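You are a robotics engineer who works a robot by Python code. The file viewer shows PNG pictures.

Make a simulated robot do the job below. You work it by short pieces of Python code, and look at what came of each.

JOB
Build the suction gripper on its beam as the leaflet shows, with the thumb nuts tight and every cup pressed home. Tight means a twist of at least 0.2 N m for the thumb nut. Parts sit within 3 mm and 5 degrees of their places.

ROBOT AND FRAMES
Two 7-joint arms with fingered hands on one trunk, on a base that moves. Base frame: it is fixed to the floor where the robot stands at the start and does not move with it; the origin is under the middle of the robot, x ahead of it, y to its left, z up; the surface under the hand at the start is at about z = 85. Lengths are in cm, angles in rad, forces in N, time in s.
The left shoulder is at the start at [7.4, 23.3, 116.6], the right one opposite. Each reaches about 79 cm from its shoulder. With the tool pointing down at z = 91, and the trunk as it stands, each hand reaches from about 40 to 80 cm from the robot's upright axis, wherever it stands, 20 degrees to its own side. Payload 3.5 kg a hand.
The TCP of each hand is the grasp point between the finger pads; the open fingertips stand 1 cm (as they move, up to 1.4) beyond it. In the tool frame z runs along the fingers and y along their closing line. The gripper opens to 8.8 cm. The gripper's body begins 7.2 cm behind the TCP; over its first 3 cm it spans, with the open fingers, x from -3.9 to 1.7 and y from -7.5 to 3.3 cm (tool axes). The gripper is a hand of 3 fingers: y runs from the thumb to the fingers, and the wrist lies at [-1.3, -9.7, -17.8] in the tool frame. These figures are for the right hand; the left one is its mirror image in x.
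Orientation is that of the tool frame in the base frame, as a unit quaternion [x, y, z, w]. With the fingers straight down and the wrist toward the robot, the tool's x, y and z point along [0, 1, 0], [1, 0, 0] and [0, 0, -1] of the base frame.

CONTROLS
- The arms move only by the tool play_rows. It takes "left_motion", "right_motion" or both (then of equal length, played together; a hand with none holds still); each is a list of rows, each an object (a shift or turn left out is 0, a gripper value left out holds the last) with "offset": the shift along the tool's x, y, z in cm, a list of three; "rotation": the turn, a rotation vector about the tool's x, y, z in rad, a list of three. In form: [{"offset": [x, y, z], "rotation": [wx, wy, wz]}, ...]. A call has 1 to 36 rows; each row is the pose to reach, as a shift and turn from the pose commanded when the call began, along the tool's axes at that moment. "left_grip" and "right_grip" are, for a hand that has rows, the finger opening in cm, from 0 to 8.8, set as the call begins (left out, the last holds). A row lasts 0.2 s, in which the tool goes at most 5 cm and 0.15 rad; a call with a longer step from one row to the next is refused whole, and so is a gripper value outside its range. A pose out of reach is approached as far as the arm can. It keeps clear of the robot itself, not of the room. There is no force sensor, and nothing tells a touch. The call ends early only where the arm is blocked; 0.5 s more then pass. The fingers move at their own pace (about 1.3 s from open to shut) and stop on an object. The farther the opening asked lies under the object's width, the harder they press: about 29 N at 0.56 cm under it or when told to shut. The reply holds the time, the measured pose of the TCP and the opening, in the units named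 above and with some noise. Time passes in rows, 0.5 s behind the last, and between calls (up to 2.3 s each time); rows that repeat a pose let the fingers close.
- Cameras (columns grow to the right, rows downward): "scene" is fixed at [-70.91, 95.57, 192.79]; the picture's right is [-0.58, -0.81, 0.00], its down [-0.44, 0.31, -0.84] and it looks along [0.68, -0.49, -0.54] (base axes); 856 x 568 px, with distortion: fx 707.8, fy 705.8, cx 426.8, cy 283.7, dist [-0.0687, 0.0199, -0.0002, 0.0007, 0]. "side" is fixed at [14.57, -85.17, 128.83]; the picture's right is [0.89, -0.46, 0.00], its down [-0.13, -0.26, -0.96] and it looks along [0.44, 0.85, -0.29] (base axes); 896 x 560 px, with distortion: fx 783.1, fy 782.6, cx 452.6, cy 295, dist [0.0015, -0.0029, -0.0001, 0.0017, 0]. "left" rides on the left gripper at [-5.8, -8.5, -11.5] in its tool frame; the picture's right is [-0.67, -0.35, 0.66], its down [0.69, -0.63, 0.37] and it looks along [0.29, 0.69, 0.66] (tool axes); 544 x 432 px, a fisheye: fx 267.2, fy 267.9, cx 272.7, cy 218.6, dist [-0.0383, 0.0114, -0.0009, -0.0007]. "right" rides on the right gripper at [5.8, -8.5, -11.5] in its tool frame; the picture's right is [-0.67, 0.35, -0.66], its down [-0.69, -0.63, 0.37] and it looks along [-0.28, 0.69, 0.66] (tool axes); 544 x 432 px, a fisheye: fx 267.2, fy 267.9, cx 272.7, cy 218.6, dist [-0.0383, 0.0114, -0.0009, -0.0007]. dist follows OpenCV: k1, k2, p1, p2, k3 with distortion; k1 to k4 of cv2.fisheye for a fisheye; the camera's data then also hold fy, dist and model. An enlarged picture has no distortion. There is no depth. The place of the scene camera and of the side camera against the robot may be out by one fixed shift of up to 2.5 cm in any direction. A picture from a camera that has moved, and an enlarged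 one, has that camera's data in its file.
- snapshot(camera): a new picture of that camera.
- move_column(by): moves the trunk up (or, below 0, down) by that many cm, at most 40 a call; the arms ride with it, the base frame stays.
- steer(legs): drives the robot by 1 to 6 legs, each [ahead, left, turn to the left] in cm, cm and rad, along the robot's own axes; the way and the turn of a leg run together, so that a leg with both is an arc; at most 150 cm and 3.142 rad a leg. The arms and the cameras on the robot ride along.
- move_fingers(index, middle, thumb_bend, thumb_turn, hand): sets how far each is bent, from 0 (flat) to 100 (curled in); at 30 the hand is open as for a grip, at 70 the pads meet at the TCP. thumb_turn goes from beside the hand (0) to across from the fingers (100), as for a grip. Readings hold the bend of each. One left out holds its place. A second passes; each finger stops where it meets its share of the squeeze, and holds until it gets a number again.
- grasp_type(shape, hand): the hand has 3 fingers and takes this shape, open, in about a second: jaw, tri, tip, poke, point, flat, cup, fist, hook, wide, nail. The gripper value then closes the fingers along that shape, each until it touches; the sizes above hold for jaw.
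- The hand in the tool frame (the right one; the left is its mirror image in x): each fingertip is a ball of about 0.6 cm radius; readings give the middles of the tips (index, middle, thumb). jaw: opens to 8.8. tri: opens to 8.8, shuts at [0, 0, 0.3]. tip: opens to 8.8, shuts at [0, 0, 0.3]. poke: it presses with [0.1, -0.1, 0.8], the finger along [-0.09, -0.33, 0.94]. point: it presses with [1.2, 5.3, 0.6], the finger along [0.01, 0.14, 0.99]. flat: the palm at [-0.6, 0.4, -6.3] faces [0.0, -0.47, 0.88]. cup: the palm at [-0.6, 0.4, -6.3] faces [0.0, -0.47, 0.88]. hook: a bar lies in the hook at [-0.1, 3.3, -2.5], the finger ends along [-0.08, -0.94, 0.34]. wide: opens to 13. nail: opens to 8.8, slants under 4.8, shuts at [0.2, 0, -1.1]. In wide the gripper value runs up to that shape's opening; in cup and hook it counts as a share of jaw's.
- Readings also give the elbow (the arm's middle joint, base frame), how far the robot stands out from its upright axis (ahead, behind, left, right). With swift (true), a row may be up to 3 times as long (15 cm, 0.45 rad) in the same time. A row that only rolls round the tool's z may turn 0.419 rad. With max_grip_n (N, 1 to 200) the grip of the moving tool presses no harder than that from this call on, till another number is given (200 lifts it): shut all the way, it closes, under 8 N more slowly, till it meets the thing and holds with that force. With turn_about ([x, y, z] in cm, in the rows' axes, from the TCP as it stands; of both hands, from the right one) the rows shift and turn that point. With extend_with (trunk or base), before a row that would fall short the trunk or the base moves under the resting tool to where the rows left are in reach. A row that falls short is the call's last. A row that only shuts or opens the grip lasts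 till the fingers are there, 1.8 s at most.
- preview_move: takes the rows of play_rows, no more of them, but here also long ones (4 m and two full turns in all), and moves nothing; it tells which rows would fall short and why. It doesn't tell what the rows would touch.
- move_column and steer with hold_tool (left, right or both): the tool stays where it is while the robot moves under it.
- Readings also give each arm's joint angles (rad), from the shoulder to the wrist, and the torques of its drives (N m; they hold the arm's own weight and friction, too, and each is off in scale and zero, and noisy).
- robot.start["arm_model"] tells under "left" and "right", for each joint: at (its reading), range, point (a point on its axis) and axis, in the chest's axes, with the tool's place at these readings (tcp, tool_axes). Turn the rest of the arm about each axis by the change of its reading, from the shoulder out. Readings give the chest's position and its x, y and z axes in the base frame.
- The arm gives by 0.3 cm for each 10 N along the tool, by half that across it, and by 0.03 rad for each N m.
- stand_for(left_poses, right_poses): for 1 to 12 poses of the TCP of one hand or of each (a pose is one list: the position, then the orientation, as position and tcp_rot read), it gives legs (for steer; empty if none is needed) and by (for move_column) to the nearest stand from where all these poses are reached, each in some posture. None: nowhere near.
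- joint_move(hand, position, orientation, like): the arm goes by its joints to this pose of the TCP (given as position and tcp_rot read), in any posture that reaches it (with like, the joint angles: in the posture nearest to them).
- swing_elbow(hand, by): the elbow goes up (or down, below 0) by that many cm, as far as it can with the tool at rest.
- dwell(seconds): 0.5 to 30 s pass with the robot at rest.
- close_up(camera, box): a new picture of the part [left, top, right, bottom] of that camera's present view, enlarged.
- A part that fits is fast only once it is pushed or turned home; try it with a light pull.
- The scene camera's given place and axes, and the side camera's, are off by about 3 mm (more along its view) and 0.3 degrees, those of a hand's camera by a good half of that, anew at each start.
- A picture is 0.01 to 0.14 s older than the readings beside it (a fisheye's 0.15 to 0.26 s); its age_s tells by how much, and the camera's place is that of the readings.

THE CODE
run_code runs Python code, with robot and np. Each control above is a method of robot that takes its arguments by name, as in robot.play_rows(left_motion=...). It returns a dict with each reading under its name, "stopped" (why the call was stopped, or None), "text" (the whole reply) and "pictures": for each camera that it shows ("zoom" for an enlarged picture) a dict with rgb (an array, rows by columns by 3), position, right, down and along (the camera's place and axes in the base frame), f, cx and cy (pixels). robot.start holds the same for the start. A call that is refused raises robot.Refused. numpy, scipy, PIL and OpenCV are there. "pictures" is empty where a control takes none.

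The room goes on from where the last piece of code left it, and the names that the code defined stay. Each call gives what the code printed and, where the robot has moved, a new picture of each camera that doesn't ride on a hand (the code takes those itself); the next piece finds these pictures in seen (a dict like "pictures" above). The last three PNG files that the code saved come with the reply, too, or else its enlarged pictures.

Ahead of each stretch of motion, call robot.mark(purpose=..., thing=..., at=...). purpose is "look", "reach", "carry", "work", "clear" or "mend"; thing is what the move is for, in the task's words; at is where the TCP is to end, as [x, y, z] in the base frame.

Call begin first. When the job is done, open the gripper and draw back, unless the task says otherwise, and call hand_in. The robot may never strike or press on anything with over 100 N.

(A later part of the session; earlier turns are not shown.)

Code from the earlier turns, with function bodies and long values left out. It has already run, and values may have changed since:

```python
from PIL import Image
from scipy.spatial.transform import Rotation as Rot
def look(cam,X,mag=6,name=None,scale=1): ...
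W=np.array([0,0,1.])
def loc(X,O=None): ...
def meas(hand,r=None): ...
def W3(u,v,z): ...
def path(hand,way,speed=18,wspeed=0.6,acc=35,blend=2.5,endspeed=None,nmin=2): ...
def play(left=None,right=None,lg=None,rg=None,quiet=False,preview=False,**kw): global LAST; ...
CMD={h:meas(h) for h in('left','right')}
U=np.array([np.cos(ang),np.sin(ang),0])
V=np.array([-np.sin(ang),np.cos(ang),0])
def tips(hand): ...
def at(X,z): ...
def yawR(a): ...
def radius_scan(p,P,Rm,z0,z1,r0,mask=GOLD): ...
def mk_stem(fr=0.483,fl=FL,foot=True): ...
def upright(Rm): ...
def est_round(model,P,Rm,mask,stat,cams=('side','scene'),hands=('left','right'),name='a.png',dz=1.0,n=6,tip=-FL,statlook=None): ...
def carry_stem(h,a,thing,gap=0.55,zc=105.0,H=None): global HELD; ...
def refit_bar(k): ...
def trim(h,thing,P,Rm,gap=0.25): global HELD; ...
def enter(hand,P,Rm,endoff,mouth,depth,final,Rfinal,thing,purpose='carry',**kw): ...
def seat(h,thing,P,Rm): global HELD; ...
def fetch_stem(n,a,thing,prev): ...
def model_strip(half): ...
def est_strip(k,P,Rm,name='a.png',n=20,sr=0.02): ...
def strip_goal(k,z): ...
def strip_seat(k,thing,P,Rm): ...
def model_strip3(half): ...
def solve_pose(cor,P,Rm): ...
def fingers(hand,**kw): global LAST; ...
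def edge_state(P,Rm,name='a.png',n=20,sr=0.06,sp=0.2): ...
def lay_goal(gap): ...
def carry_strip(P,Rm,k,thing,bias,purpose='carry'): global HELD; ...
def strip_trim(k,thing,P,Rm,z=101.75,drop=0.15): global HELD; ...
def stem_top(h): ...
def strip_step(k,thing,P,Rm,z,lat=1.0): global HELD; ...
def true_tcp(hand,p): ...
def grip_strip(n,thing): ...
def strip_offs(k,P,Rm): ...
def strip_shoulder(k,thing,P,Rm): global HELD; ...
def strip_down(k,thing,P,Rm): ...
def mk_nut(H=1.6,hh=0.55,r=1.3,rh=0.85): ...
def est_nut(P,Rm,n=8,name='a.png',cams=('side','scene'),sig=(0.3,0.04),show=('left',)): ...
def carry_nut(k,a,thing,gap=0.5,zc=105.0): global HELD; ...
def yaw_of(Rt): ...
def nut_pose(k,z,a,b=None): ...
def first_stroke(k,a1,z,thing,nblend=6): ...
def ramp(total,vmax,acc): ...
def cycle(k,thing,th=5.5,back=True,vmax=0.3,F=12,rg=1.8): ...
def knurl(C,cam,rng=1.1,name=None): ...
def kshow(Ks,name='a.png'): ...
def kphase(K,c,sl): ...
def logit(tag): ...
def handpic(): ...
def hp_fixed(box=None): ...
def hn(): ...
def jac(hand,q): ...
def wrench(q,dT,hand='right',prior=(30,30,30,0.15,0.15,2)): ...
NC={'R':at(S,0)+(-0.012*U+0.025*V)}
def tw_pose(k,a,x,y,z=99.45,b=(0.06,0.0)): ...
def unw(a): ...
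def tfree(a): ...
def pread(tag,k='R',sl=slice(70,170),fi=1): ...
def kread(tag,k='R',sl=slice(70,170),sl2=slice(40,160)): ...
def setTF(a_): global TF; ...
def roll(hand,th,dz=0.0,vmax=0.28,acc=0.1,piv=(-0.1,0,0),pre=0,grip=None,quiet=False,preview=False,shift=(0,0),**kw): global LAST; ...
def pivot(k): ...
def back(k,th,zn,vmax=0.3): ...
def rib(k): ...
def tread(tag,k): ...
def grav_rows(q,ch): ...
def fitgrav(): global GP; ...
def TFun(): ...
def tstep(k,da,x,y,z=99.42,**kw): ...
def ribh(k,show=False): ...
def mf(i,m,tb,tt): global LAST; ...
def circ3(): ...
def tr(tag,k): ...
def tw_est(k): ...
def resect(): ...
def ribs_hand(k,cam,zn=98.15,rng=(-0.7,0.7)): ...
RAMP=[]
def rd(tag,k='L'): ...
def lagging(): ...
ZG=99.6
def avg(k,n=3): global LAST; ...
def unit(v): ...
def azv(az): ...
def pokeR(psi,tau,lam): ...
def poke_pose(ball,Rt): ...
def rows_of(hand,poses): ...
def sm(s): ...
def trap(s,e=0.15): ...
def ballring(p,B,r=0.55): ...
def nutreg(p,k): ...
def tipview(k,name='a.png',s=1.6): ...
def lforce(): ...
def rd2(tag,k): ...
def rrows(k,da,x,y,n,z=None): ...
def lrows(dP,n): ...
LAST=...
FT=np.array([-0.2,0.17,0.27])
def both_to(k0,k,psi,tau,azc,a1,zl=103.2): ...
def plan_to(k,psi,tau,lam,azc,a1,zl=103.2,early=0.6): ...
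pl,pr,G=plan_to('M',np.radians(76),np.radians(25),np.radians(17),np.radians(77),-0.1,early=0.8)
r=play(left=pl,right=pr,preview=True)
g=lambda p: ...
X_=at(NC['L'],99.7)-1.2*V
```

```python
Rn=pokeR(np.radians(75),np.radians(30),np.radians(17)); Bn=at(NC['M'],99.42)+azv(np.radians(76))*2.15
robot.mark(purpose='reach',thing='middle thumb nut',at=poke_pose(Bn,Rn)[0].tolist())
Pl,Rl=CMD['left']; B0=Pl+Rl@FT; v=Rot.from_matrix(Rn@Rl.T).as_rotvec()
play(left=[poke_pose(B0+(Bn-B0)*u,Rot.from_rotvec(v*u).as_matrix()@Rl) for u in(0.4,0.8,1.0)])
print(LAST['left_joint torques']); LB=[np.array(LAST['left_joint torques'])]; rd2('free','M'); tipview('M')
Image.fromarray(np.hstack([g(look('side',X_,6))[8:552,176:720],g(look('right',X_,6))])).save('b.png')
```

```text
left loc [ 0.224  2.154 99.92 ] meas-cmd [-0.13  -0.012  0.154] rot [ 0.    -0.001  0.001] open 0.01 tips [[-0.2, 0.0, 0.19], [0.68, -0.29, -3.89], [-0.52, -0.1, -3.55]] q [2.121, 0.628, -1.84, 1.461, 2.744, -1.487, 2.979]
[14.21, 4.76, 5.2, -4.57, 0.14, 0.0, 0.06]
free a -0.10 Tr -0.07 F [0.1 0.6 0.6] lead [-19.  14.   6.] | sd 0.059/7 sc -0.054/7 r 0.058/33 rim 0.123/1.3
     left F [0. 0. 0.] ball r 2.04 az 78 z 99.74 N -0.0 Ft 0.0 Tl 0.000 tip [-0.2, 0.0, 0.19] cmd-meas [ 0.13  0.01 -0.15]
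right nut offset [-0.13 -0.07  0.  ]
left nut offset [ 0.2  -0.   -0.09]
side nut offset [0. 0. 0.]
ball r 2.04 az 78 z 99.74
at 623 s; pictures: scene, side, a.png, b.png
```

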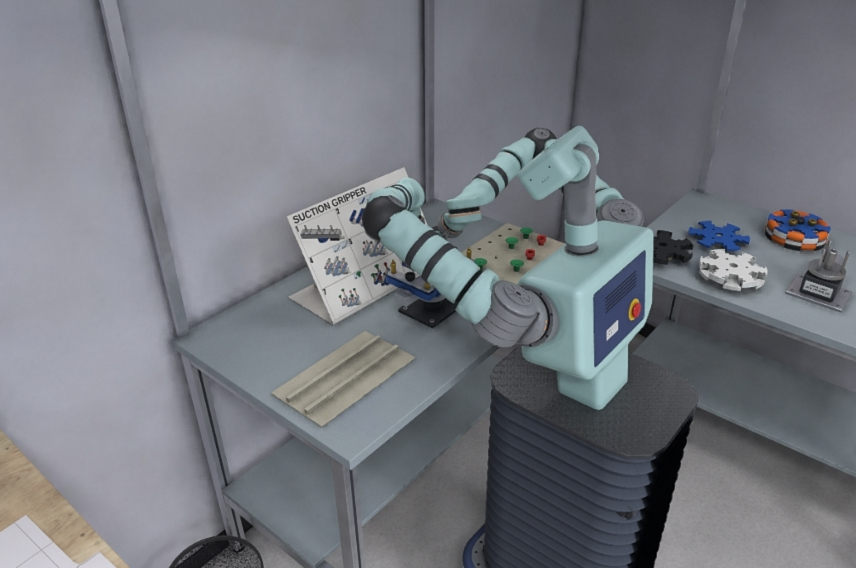

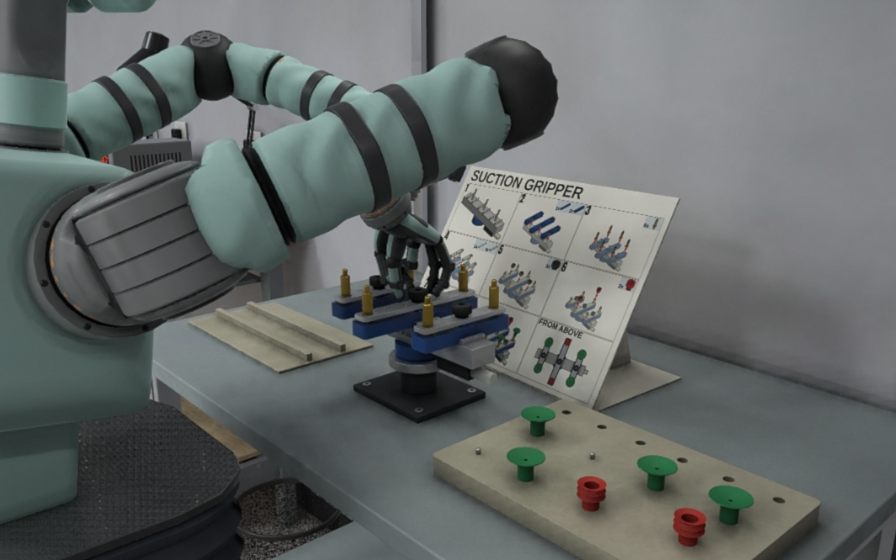

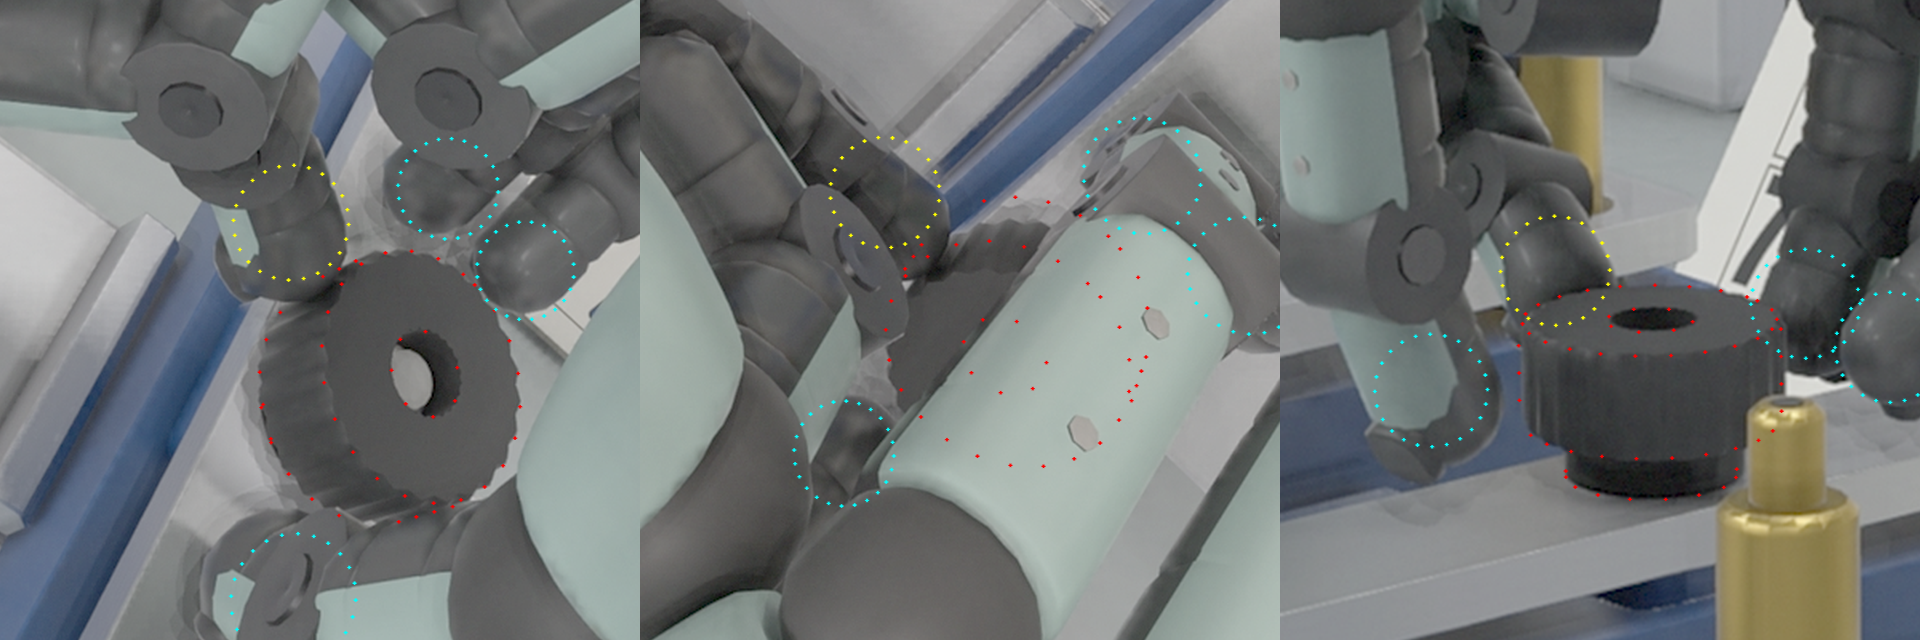

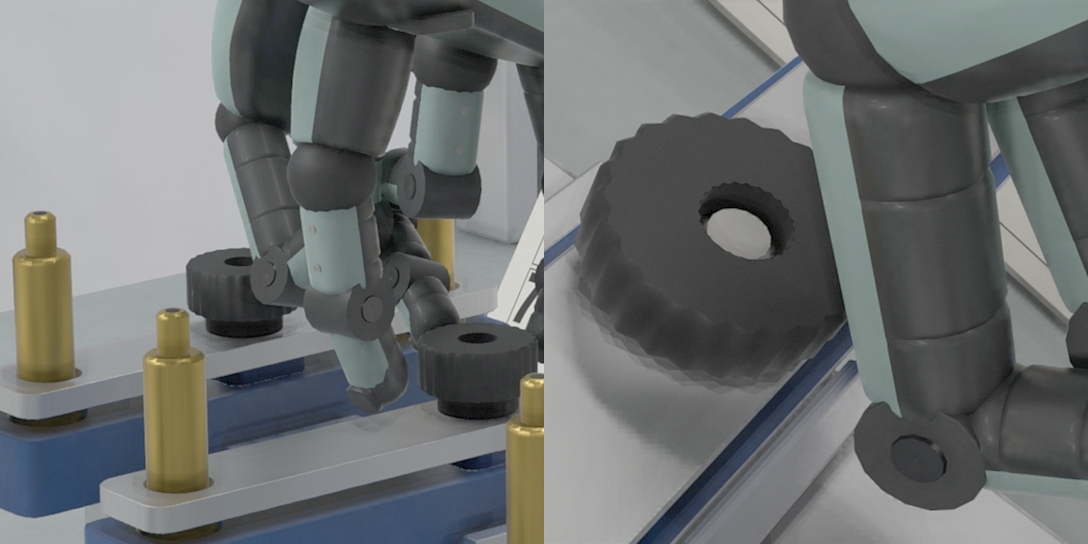

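```python
def lpush(az,steps):
    P0,R0=CMD['left']; return [(P0-azv(az)*r_+azv(az-np.pi/2)*t_+W*z_,R0) for r_,t_,z_ in steps]
robot.mark(purpose='work',thing='middle thumb nut',at=CMD['right'][0].tolist())
az=np.radians(78)
play(left=lpush(az,[(0.1,0,-0.3),(0.5,0.03,-0.42),(0.9,0.22,-0.3),(1.3,0.48,-0.12),(1.6,0.68,0.02)]),quiet=True); rd2('push','M')
tipview('M')
```

```text
push a -0.11 Tr -0.52 F [ 5.3 -4.9  5.5] lead [-17.  15.   4.] | sd 0.060/5 sc 0.115/9 r 0.076/18 rim 0.117/2.1
     left F [  3.2 -22.1   2.8] ball r 1.61 az 66 z 99.15 N 18.9 Ft 11.9 Tl 0.155 tip [-0.09, 0.74, 0.32] cmd-meas [ 0.03 -0.7  -0.1 ]
right nut offset [-0.05  0.05 -0.09]
left nut offset [ 0.12 -0.05 -0.1 ]
side nut offset [0. 0. 0.]
ball r 1.61 az 66 z 99.15
at 625 s; pictures: scene, side, a.png
```

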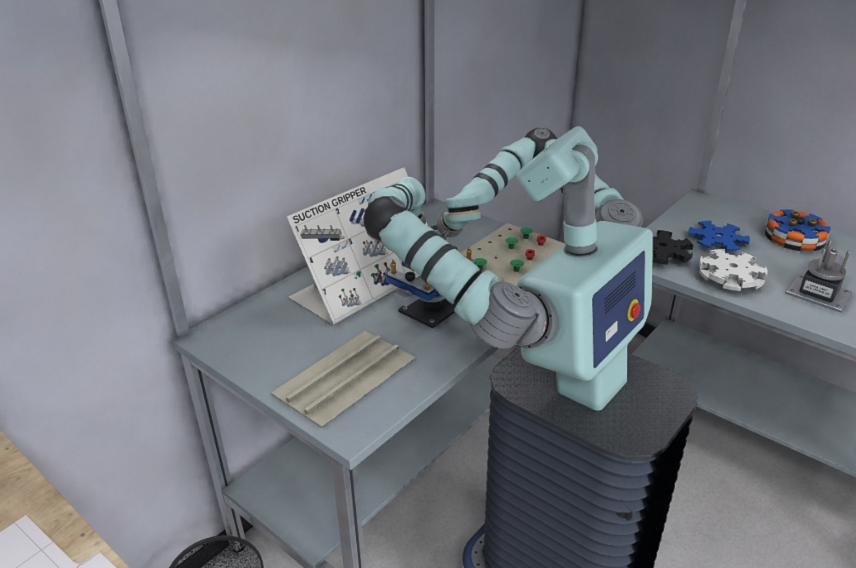

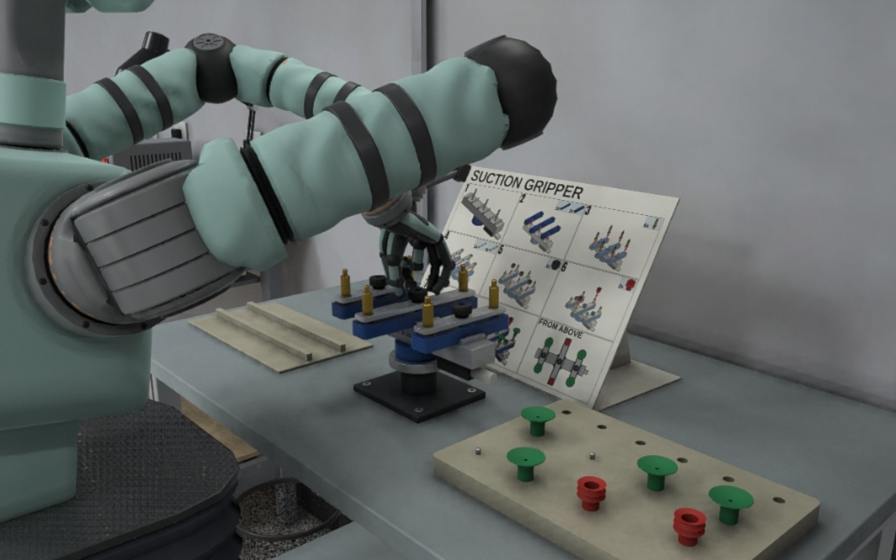

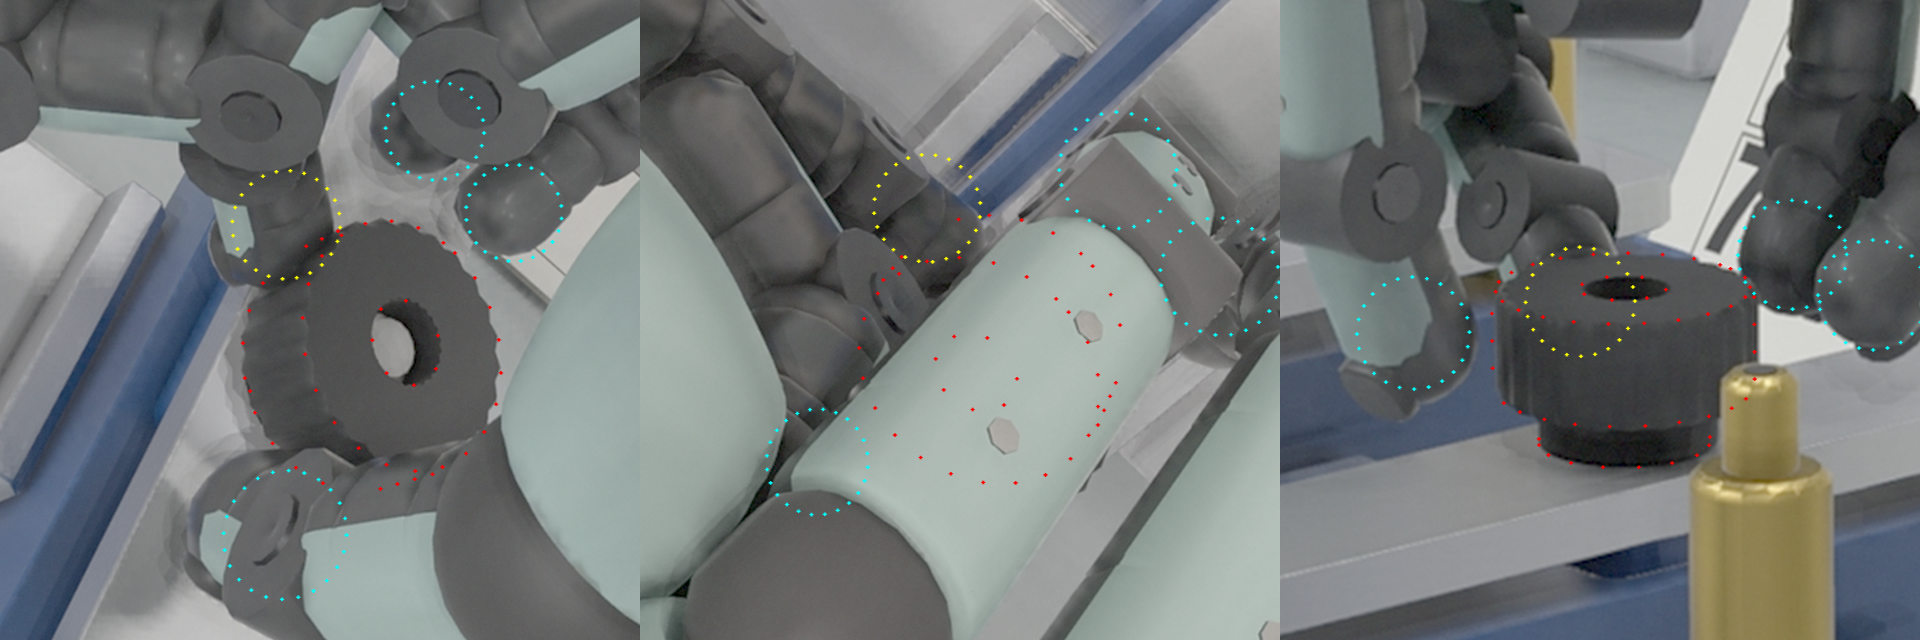

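```python
q=LAST['right_joint angles']; dT=np.array(LAST['right_joint torques'])-TFun(); print(dT.round(2))
w,sd,res=wrench(q,dT,prior=(30,30,30,3,3,3)); print(w.round(2),sd.round(2),res.round(2))
F=w[:3]; r0=np.cross(F,w[3:]*100)/(F@F); print('line of action through',r0.round(1),'dir',unit(F).round(2))
Pr,Rr=meas('right'); Pl,Rl=meas('left')
for n_,t_ in (('wrist',[1.3,-9.7,-17.8]),('cam',[-5.8,-8.5,-11.5]),('thumb',[-1,-4.6,-4.5]),('thumb2',[-1,-3.5,-3]),('body',[3.9,-7.5,-7.2]),('body',[-1.7,-7.5,-7.2])): print(n_,(Rr.T@(Pl+Rl@np.array(t_)-Pr)).round(1))
Image.fromarray(np.hstack([g(look('side',W3(0,3,106),3.6))[8:552],g(robot.snapshot(camera='right')['pictures']['right']).repeat(1,0)[:432].copy().tolist() and np.pad(g(robot.snapshot(camera='right')['pictures']['right']),((0,112),(0,0),(0,0)))])).save('a.png')
Image.fromarray(np.hstack([g(look('scene',W3(0,3,108),4))[12:556],np.pad(g(robot.snapshot(camera='left')['pictures']['left']),((0,112),(0,0),(0,0)))])).save('b.png')
```

```text
[-1.83 -4.3   0.34  3.07  0.72 -1.01 -0.33]
[ 5.02 -5.94  5.87 -0.42  0.02 -0.48] [1.33 0.89 0.77 0.2  0.25 0.14] [-0.27  0.01  0.23  0.   -0.01  0.02 -0.  ]
line of action through [ 2.9 -0.1 -2.6] dir [ 0.52 -0.61  0.6 ]
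wrist [  6.1   2.2 -19.7]
cam [  3.1   8.4 -13.1]
thumb [ 0.8  2.5 -6.2]
thumb2 [ 0.6  2.2 -4.4]
body [  0.3  -1.6 -11. ]
body [  0.6   3.9 -10. ]
at 625 s; pictures: a.png, b.png
```

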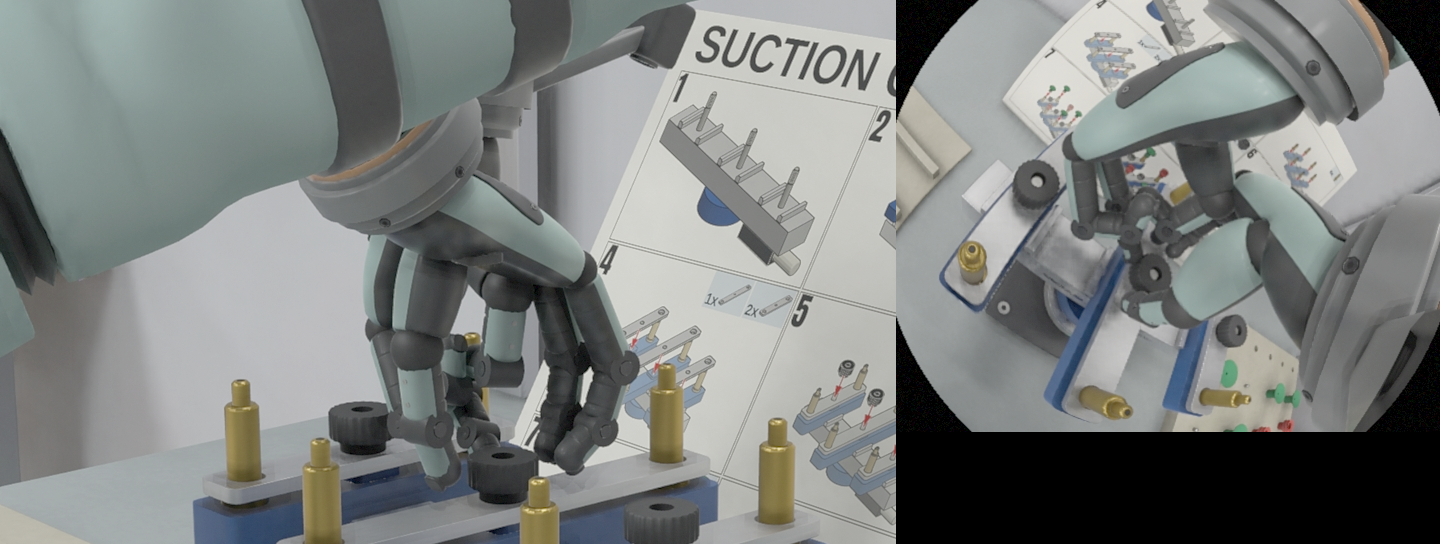

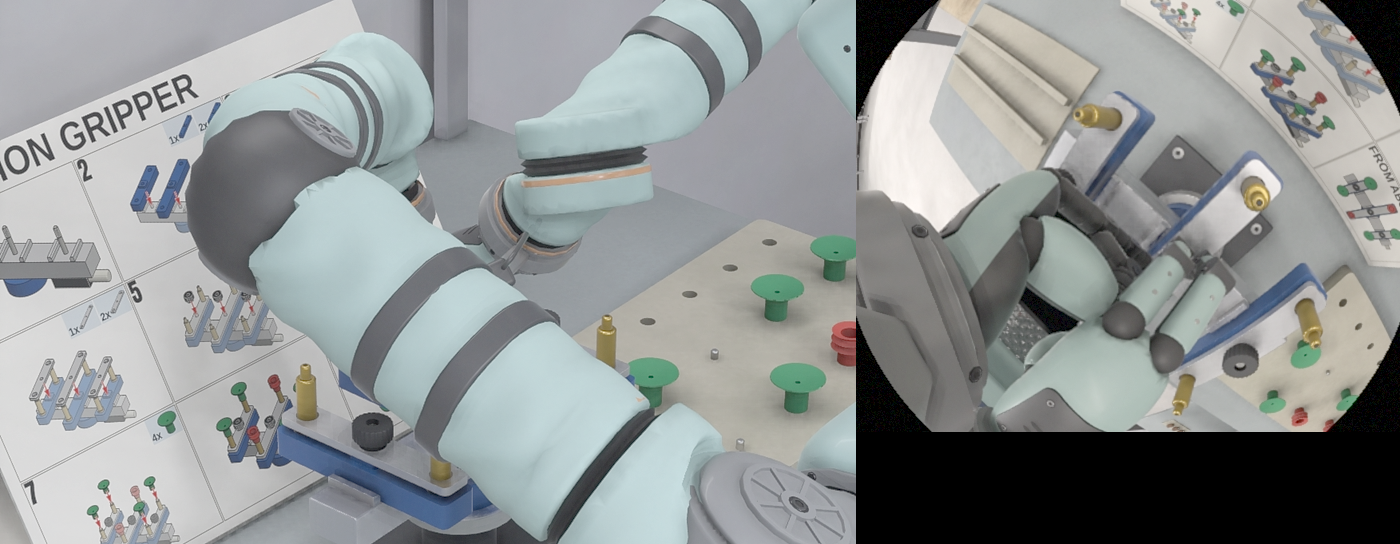

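```python
TILT=0.0
def tw_pose(k,a,x,y,z=99.45,b=(0.06,0.0)):
    Rt=yawR(a); return at(NC[k],z)+Rt@np.array([x,y,0])-b[0]*U-b[1]*V,Rt@Rot.from_rotvec([0,TILT,0]).as_matrix()
def rrows(k,da,x,y,n,z=None):
    global RA,RXY
    z=ZG if z is None else z
    out=[tw_pose(k,RA-da*u,RXY[0]+(x-RXY[0])*u,RXY[1]+(y-RXY[1])*u,z=z) for u in np.arange(1,n+1)/n]; RA-=da; RXY=(x,y); return out
RA=-0.1; RXY=(0.08,0)
TILT=0.15; Pq,Rq=tw_pose('M',-0.25,0.08,0); print('right mcp moves to',loc(Pq+Rq@[1,2.7,-7.5]).round(1),'from',loc(CMD['right'][0]+CMD['right'][1]@[1,2.7,-7.5]).round(1))
pr=[]
for u in (0.33,0.67,1.0):
    TILT=0.15*u; pr.append(tw_pose('M',-0.1-0.15*u,0.08-0.04*u,0,z=ZG))
RA=-0.25; RXY=(0.04,0)
Rn=pokeR(np.radians(76),np.radians(24),np.radians(15)); Pl,Rl=CMD['left']; Bm=tips('left')[0]; off=Rl.T@(Bm-meas('left')[0]); B0=Pl+Rl@off; v=Rot.from_matrix(Rn@Rl.T).as_rotvec()
pl=[]
for u in (0.33,0.67,1.0):
    R_=Rot.from_rotvec(v*u).as_matrix()@Rl; pl.append((B0-R_@off,R_))
assert (Rq@[0,0,-1])@V<0
r=play(left=pl,right=pr,preview=True); assert 'every row' in r['text']
robot.mark(purpose='mend',thing='middle thumb nut',at=pr[-1][0].tolist())
play(left=pl,right=pr,quiet=True); rd2('apart','M'); print(LAST['left_joint torques']); tipview('M')
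Image.fromarray(np.hstack([g(look('side',W3(0,3,104),4.5))[8:552],g(look('right',W3(1,4,103),1.8))])).save('b.png')
```

```text
right mcp moves to [  2.5  -0.7 107. ] from [  2.7   0.8 107.1]
3 rows: every row is in reach
left fingertips at the last pose, as now bent (base frame): [[56.8, 6.1, 99.1], [56.2, 8.6, 102.8], [57.3, 8.7, 102.2]]
right fingertips at the last pose, as now bent (base frame): [[58.9, 6.0, 99.5], [58.9, 4.6, 99.2], [54.0, 5.4, 99.5]]
apart a -0.25 Tr -0.12 F [-0.3  0.9  0.6] lead [-17.  15.   4.] | sd 0.069/13 sc -0.027/5 r 0.068/12 rim -0.124/1.2
     left F [ -5.6 -18.5   5.3] ball r 1.47 az 52 z 99.16 N 18.0 Ft 7.1 Tl 0.093 tip [-0.07, 0.47, 0.37] cmd-meas [-0.23 -0.59  0.06]
[18.33, -0.95, 13.37, -2.05, 2.69, 2.98, -0.29]
right nut offset [ 0.01 -0.19 -0.17]
left nut offset [ 0.14  0.01 -0.02]
side nut offset [0. 0. 0.]
ball r 1.47 az 52 z 99.16
at 627 s; pictures: scene, side, a.png, b.png
```

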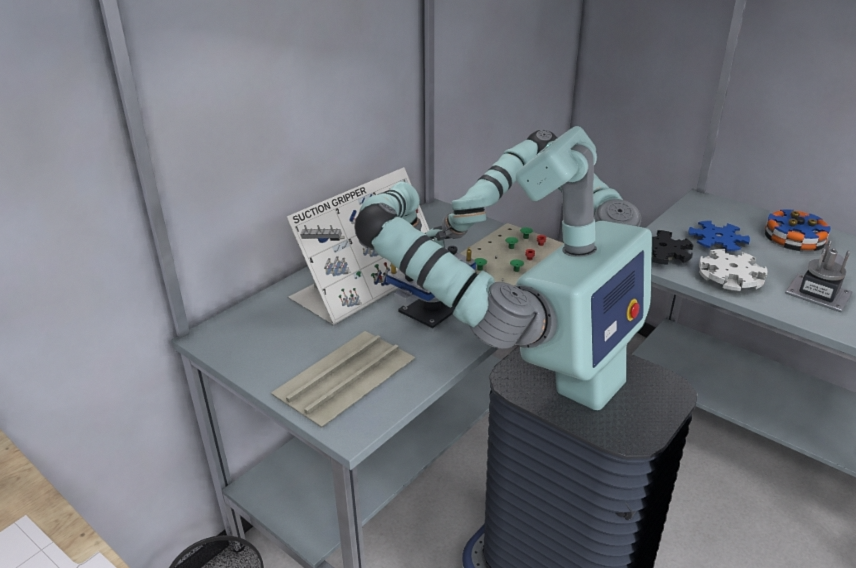

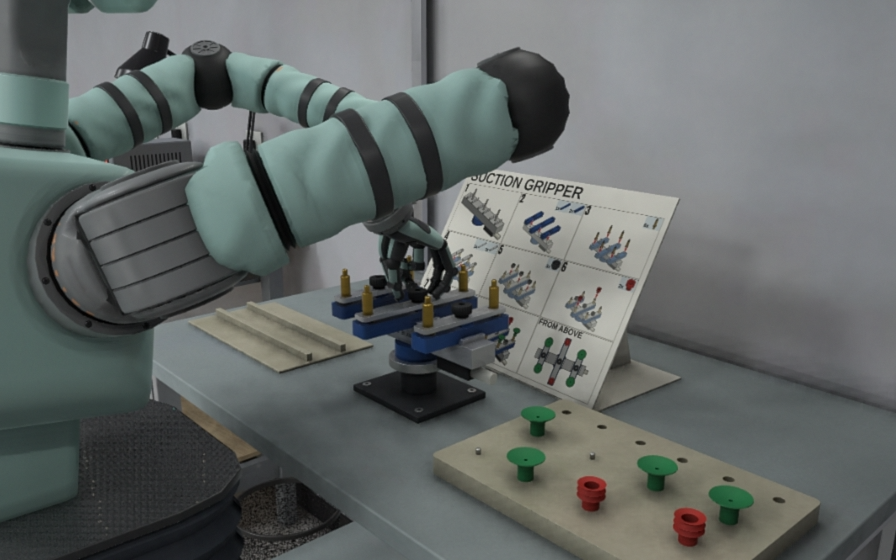

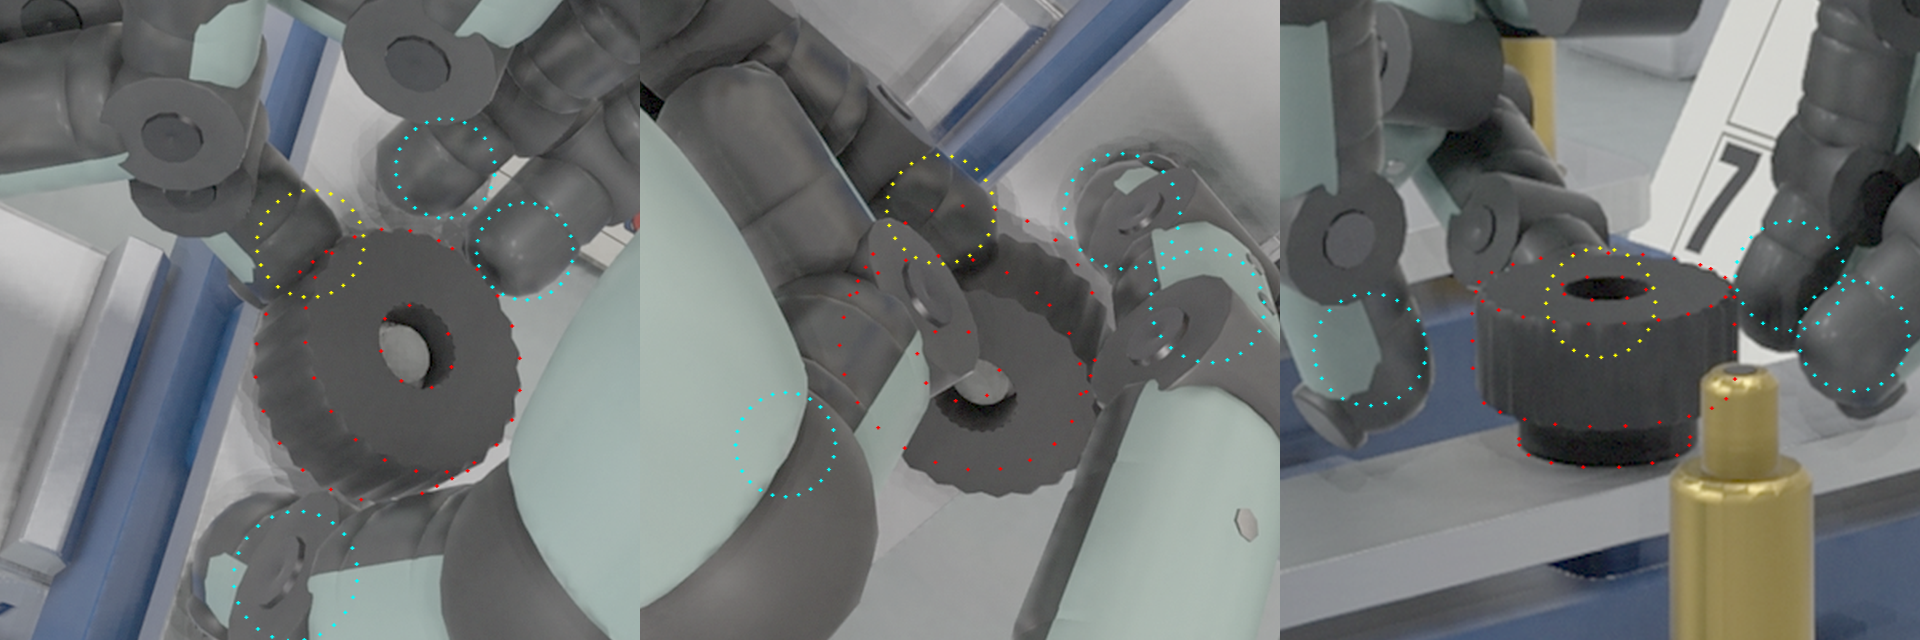

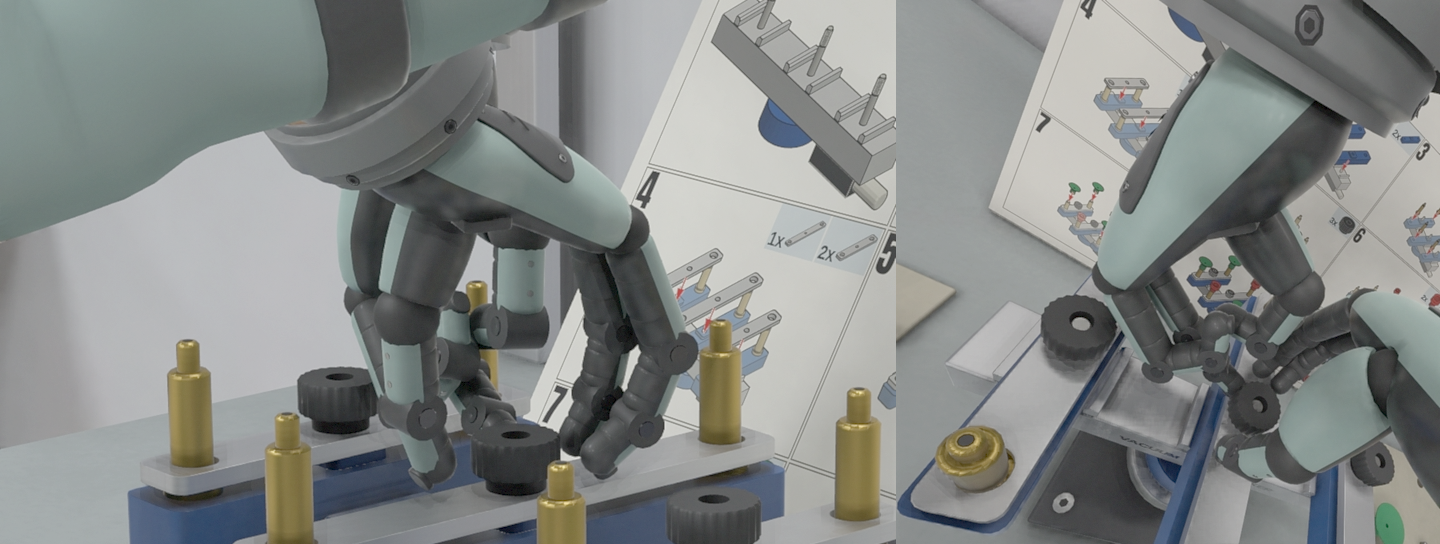

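```python
Rn=pokeR(np.radians(77),np.radians(26),np.radians(14)); Pl,Rl=CMD['left']; B0=Pl+Rl@FT; az=np.radians(84)
B1=at(NC['M'],99.2)+azv(np.radians(62))*1.9; B2=at(NC['M'],99.33)+azv(az)*2.05
v=Rot.from_matrix(Rn@Rl.T).as_rotvec(); Rs=lambda u:Rot.from_rotvec(v*u).as_matrix()@Rl
pl=[poke_pose((B0+B1)/2,Rs(0.2)),poke_pose(B1,Rs(0.5)),poke_pose((B1+B2)/2+0.1*V,Rs(0.8)),poke_pose(B2,Rn)]
TILT=0.19; ZG=99.68
robot.mark(purpose='mend',thing='middle thumb nut',at=pl[-1][0].tolist())
play(left=pl,right=rrows('M',-0.08,0.04,0,4),quiet=True); print(LAST['left_joint torques']); LB=[np.array(LAST['left_joint torques'])]; rd2('free','M')
robot.mark(purpose='work',thing='middle thumb nut',at=CMD['right'][0].tolist())
play(left=lpush(az,[(0.4,0,0),(0.8,0.05,0),(1.1,0.12,0.05)]),quiet=True); rd2('push','M'); tipview('M')
```

```text
[13.98, 3.82, 5.72, -4.26, 0.18, 0.21, 0.08]
free a -0.16 Tr -0.14 F [-0.5  0.5  1.6] lead [-17.  15.   4.] | sd 0.084/47 sc 0.103/2 r 0.065/4 rim 0.108/1.7
     left F [0. 0. 0.] ball r 1.77 az 93 z 100.53 N -0.0 Ft 0.0 Tl 0.000 tip [-0.25, -0.89, -0.15] cmd-meas [ 0.49 -0.17 -0.16]
push a -0.17 Tr -0.09 F [-0.8 -0.5 -1. ] lead [-17.  15.   4.] | sd 0.086/32 sc -0.096/7 r 0.084/3 rim 0.076/0.8
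     left F [ -0.2  -4.3 -10.3] ball r 1.01 az 73 z 100.38 N 4.2 Ft 1.1 Tl 0.014 tip [-0.31, -0.47, 0.03] cmd-meas [ 0.12 -0.31 -0.39]
right nut offset [-0.1   0.08  0.04]
left nut offset [-0.27 -0.04 -0.16]
side nut offset [0. 0. 0.]
ball r 1.01 az 73 z 100.38
at 630 s; pictures: scene, side, a.png
```

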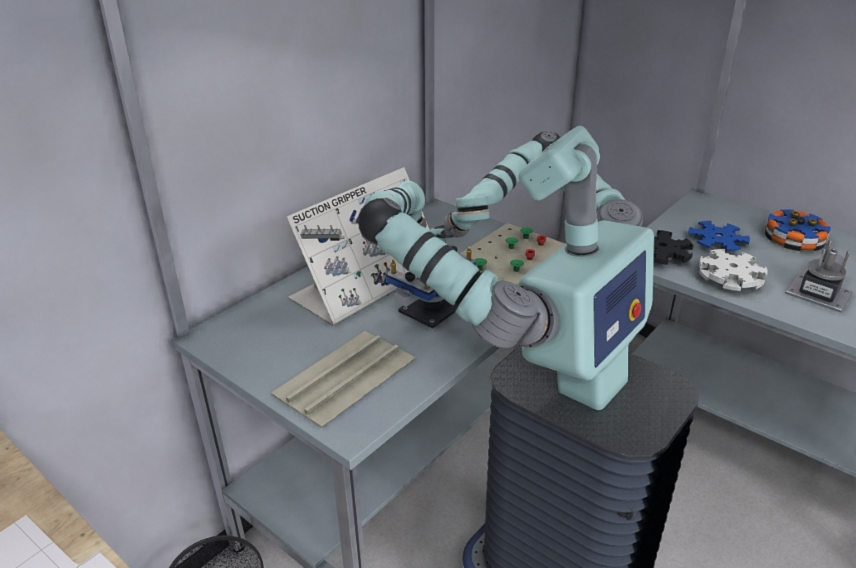

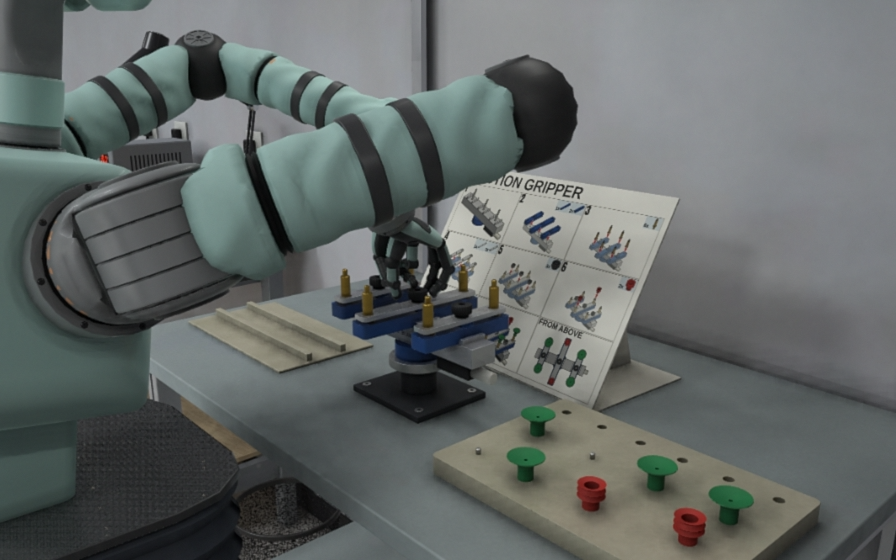

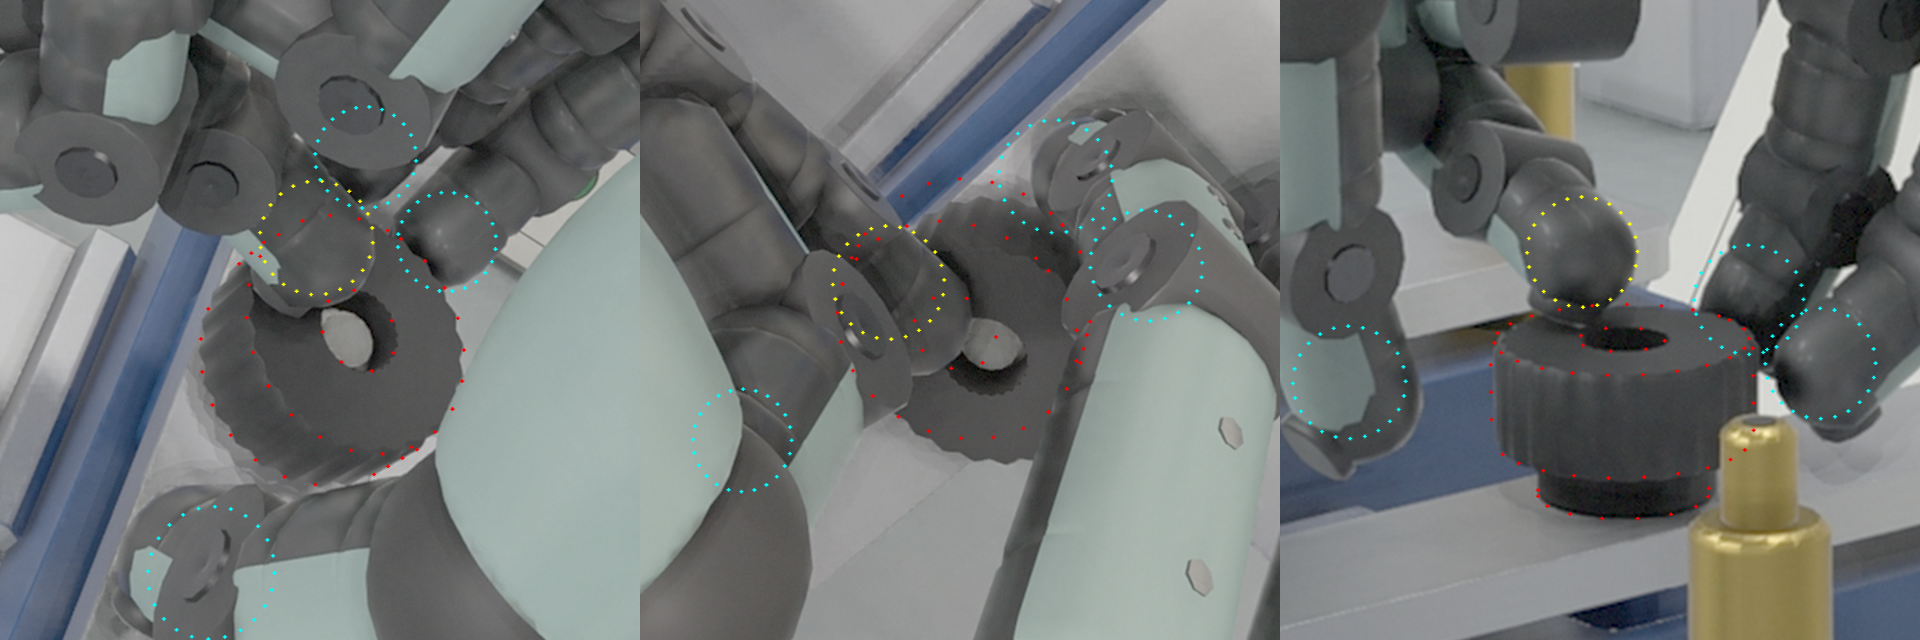

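```python
Pl,Rl=CMD['left']; B0=Pl+Rl@FT; B1=at(NC['M'],100.7)+azv(az)*2.55
robot.mark(purpose='mend',thing='middle thumb nut',at=poke_pose(B1,Rl)[0].tolist())
play(left=[poke_pose(at(B0,100.2)+0.15*V,Rl),poke_pose(at((B0+B1)/2,100.65),Rl),poke_pose(B1,Rl),poke_pose(B1,Rl)],quiet=True); print(LAST['left_fingertips'],LAST['left_joint torques'])
for i in range(3):
    if abs(LAST['left_fingertips'][0][1]-0.15)<0.2: break
    LAST=robot.dwell(seconds=0.5); print(LAST['left_fingertips'],LAST['left_joint torques'])
LB=[np.array(LAST['left_joint torques'])]; rd2('free','M'); tipview('M')
```

```text
[[-0.18, 0.16, 0.39], [0.8, -0.33, -3.83], [-0.51, -0.37, -3.38]] [14.69, 4.04, 5.17, -4.07, 0.19, 0.05, 0.13]
free a -0.17 Tr -0.04 F [-0.4 -0.1 -0.2] lead [-17.  15.   4.] | sd 0.086/31 sc 0.100/1 r 0.063/17 rim 0.130/0.8
     left F [0. 0. 0.] ball r 2.34 az 90 z 100.68 N -0.0 Ft 0.0 Tl 0.000 tip [-0.18, 0.16, 0.39] cmd-meas [ 0.25  0.11 -0.05]
right nut offset [-0.11 -0.07  0.06]
left nut offset [-0.02 -0.06  0.11]
side nut offset [0. 0. 0.]
ball r 2.34 az 90 z 100.68
at 631 s; pictures: scene, side, a.png
```

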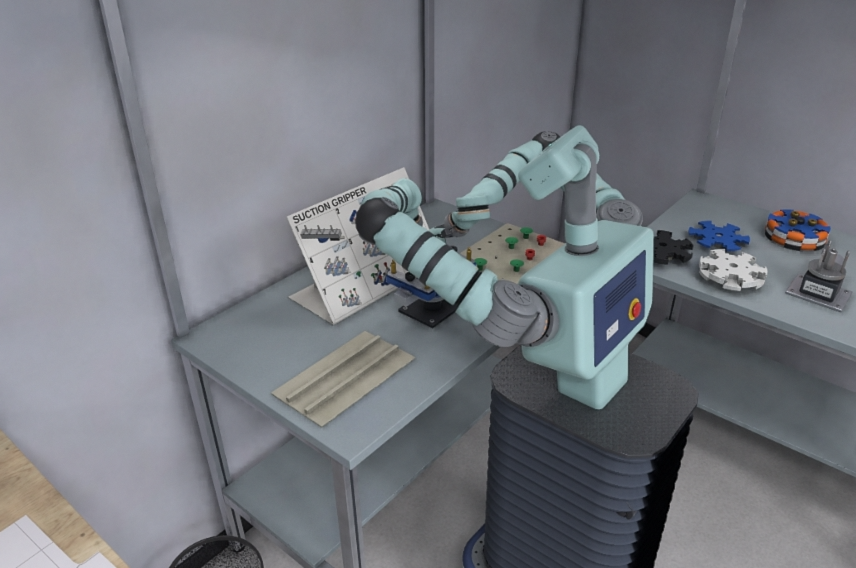

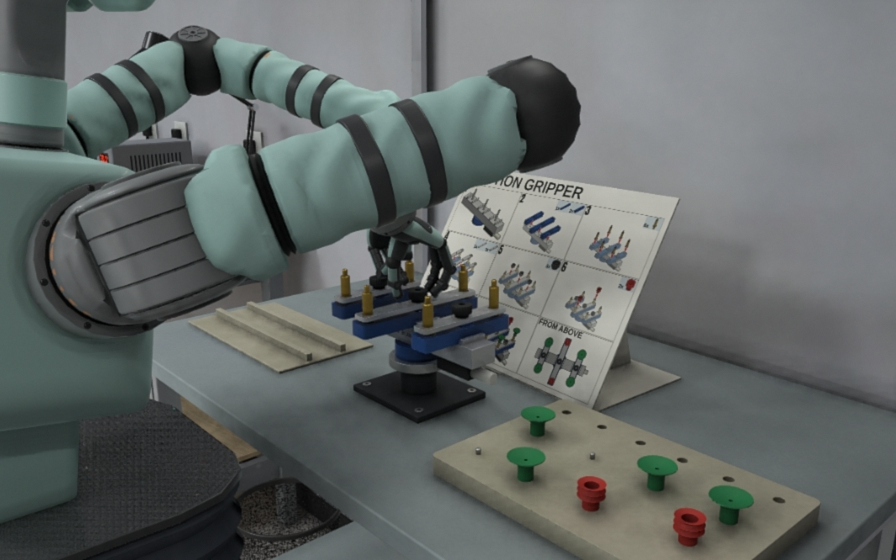

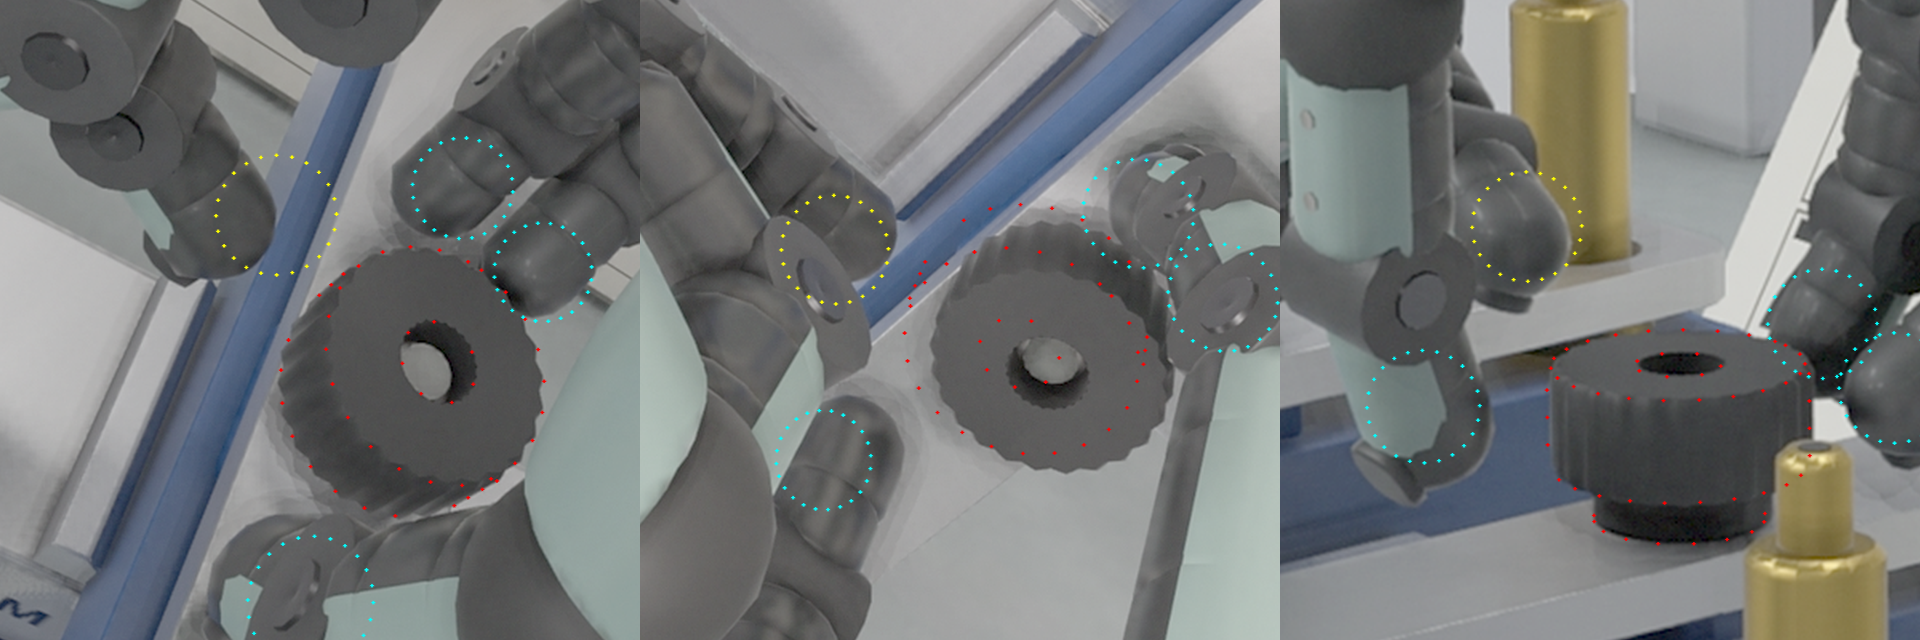

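```python
robot.mark(purpose='work',thing='middle thumb nut',at=CMD['right'][0].tolist())
d=at(NC['M'],99.45)+azv(az)*2.0-tips('left')[0]; P0,R0=CMD['left']
play(left=[(P0+d*[0.6,0.6,0.35],R0),(P0+d*[1,1,0.75],R0),(P0+d,R0)],quiet=True); print(LAST['left_joint torques']); LB.append(np.array(LAST['left_joint torques'])); rd2('near','M')
o=RAMP[-1]
if 99.2<o['B'][2]<99.65 and abs(LAST['left_fingertips'][0][1]-0.15)<0.25:
    play(left=lpush(az,[(0.4,0,99.42-o['B'][2]),(0.8,0.05,99.42-o['B'][2]),(1.1,0.12,99.42-o['B'][2])]),quiet=True); rd2('push','M')
tipview('M')
```

```text
[14.37, 4.3, 5.42, -3.76, 0.1, 0.16, 0.12]
near a -0.17 Tr -0.10 F [-0.8  0.3 -0.3] lead [-17.  15.   4.] | sd 0.086/33 sc 0.001/2 r 0.070/12 rim 0.123/1.1
     left F [ 0.1 -0.2 -0.3] ball r 2.01 az 79 z 99.66 N 0.2 Ft 0.1 Tl 0.002 tip [-0.18, 0.03, 0.32] cmd-meas [ 0.08  0.09 -0.13]
right nut offset [-0.1   0.03  0.08]
left nut offset [-0.09 -0.17 -0.01]
side nut offset [0. 0. 0.]
ball r 2.01 az 79 z 99.66
at 632 s; pictures: scene, side, a.png
```

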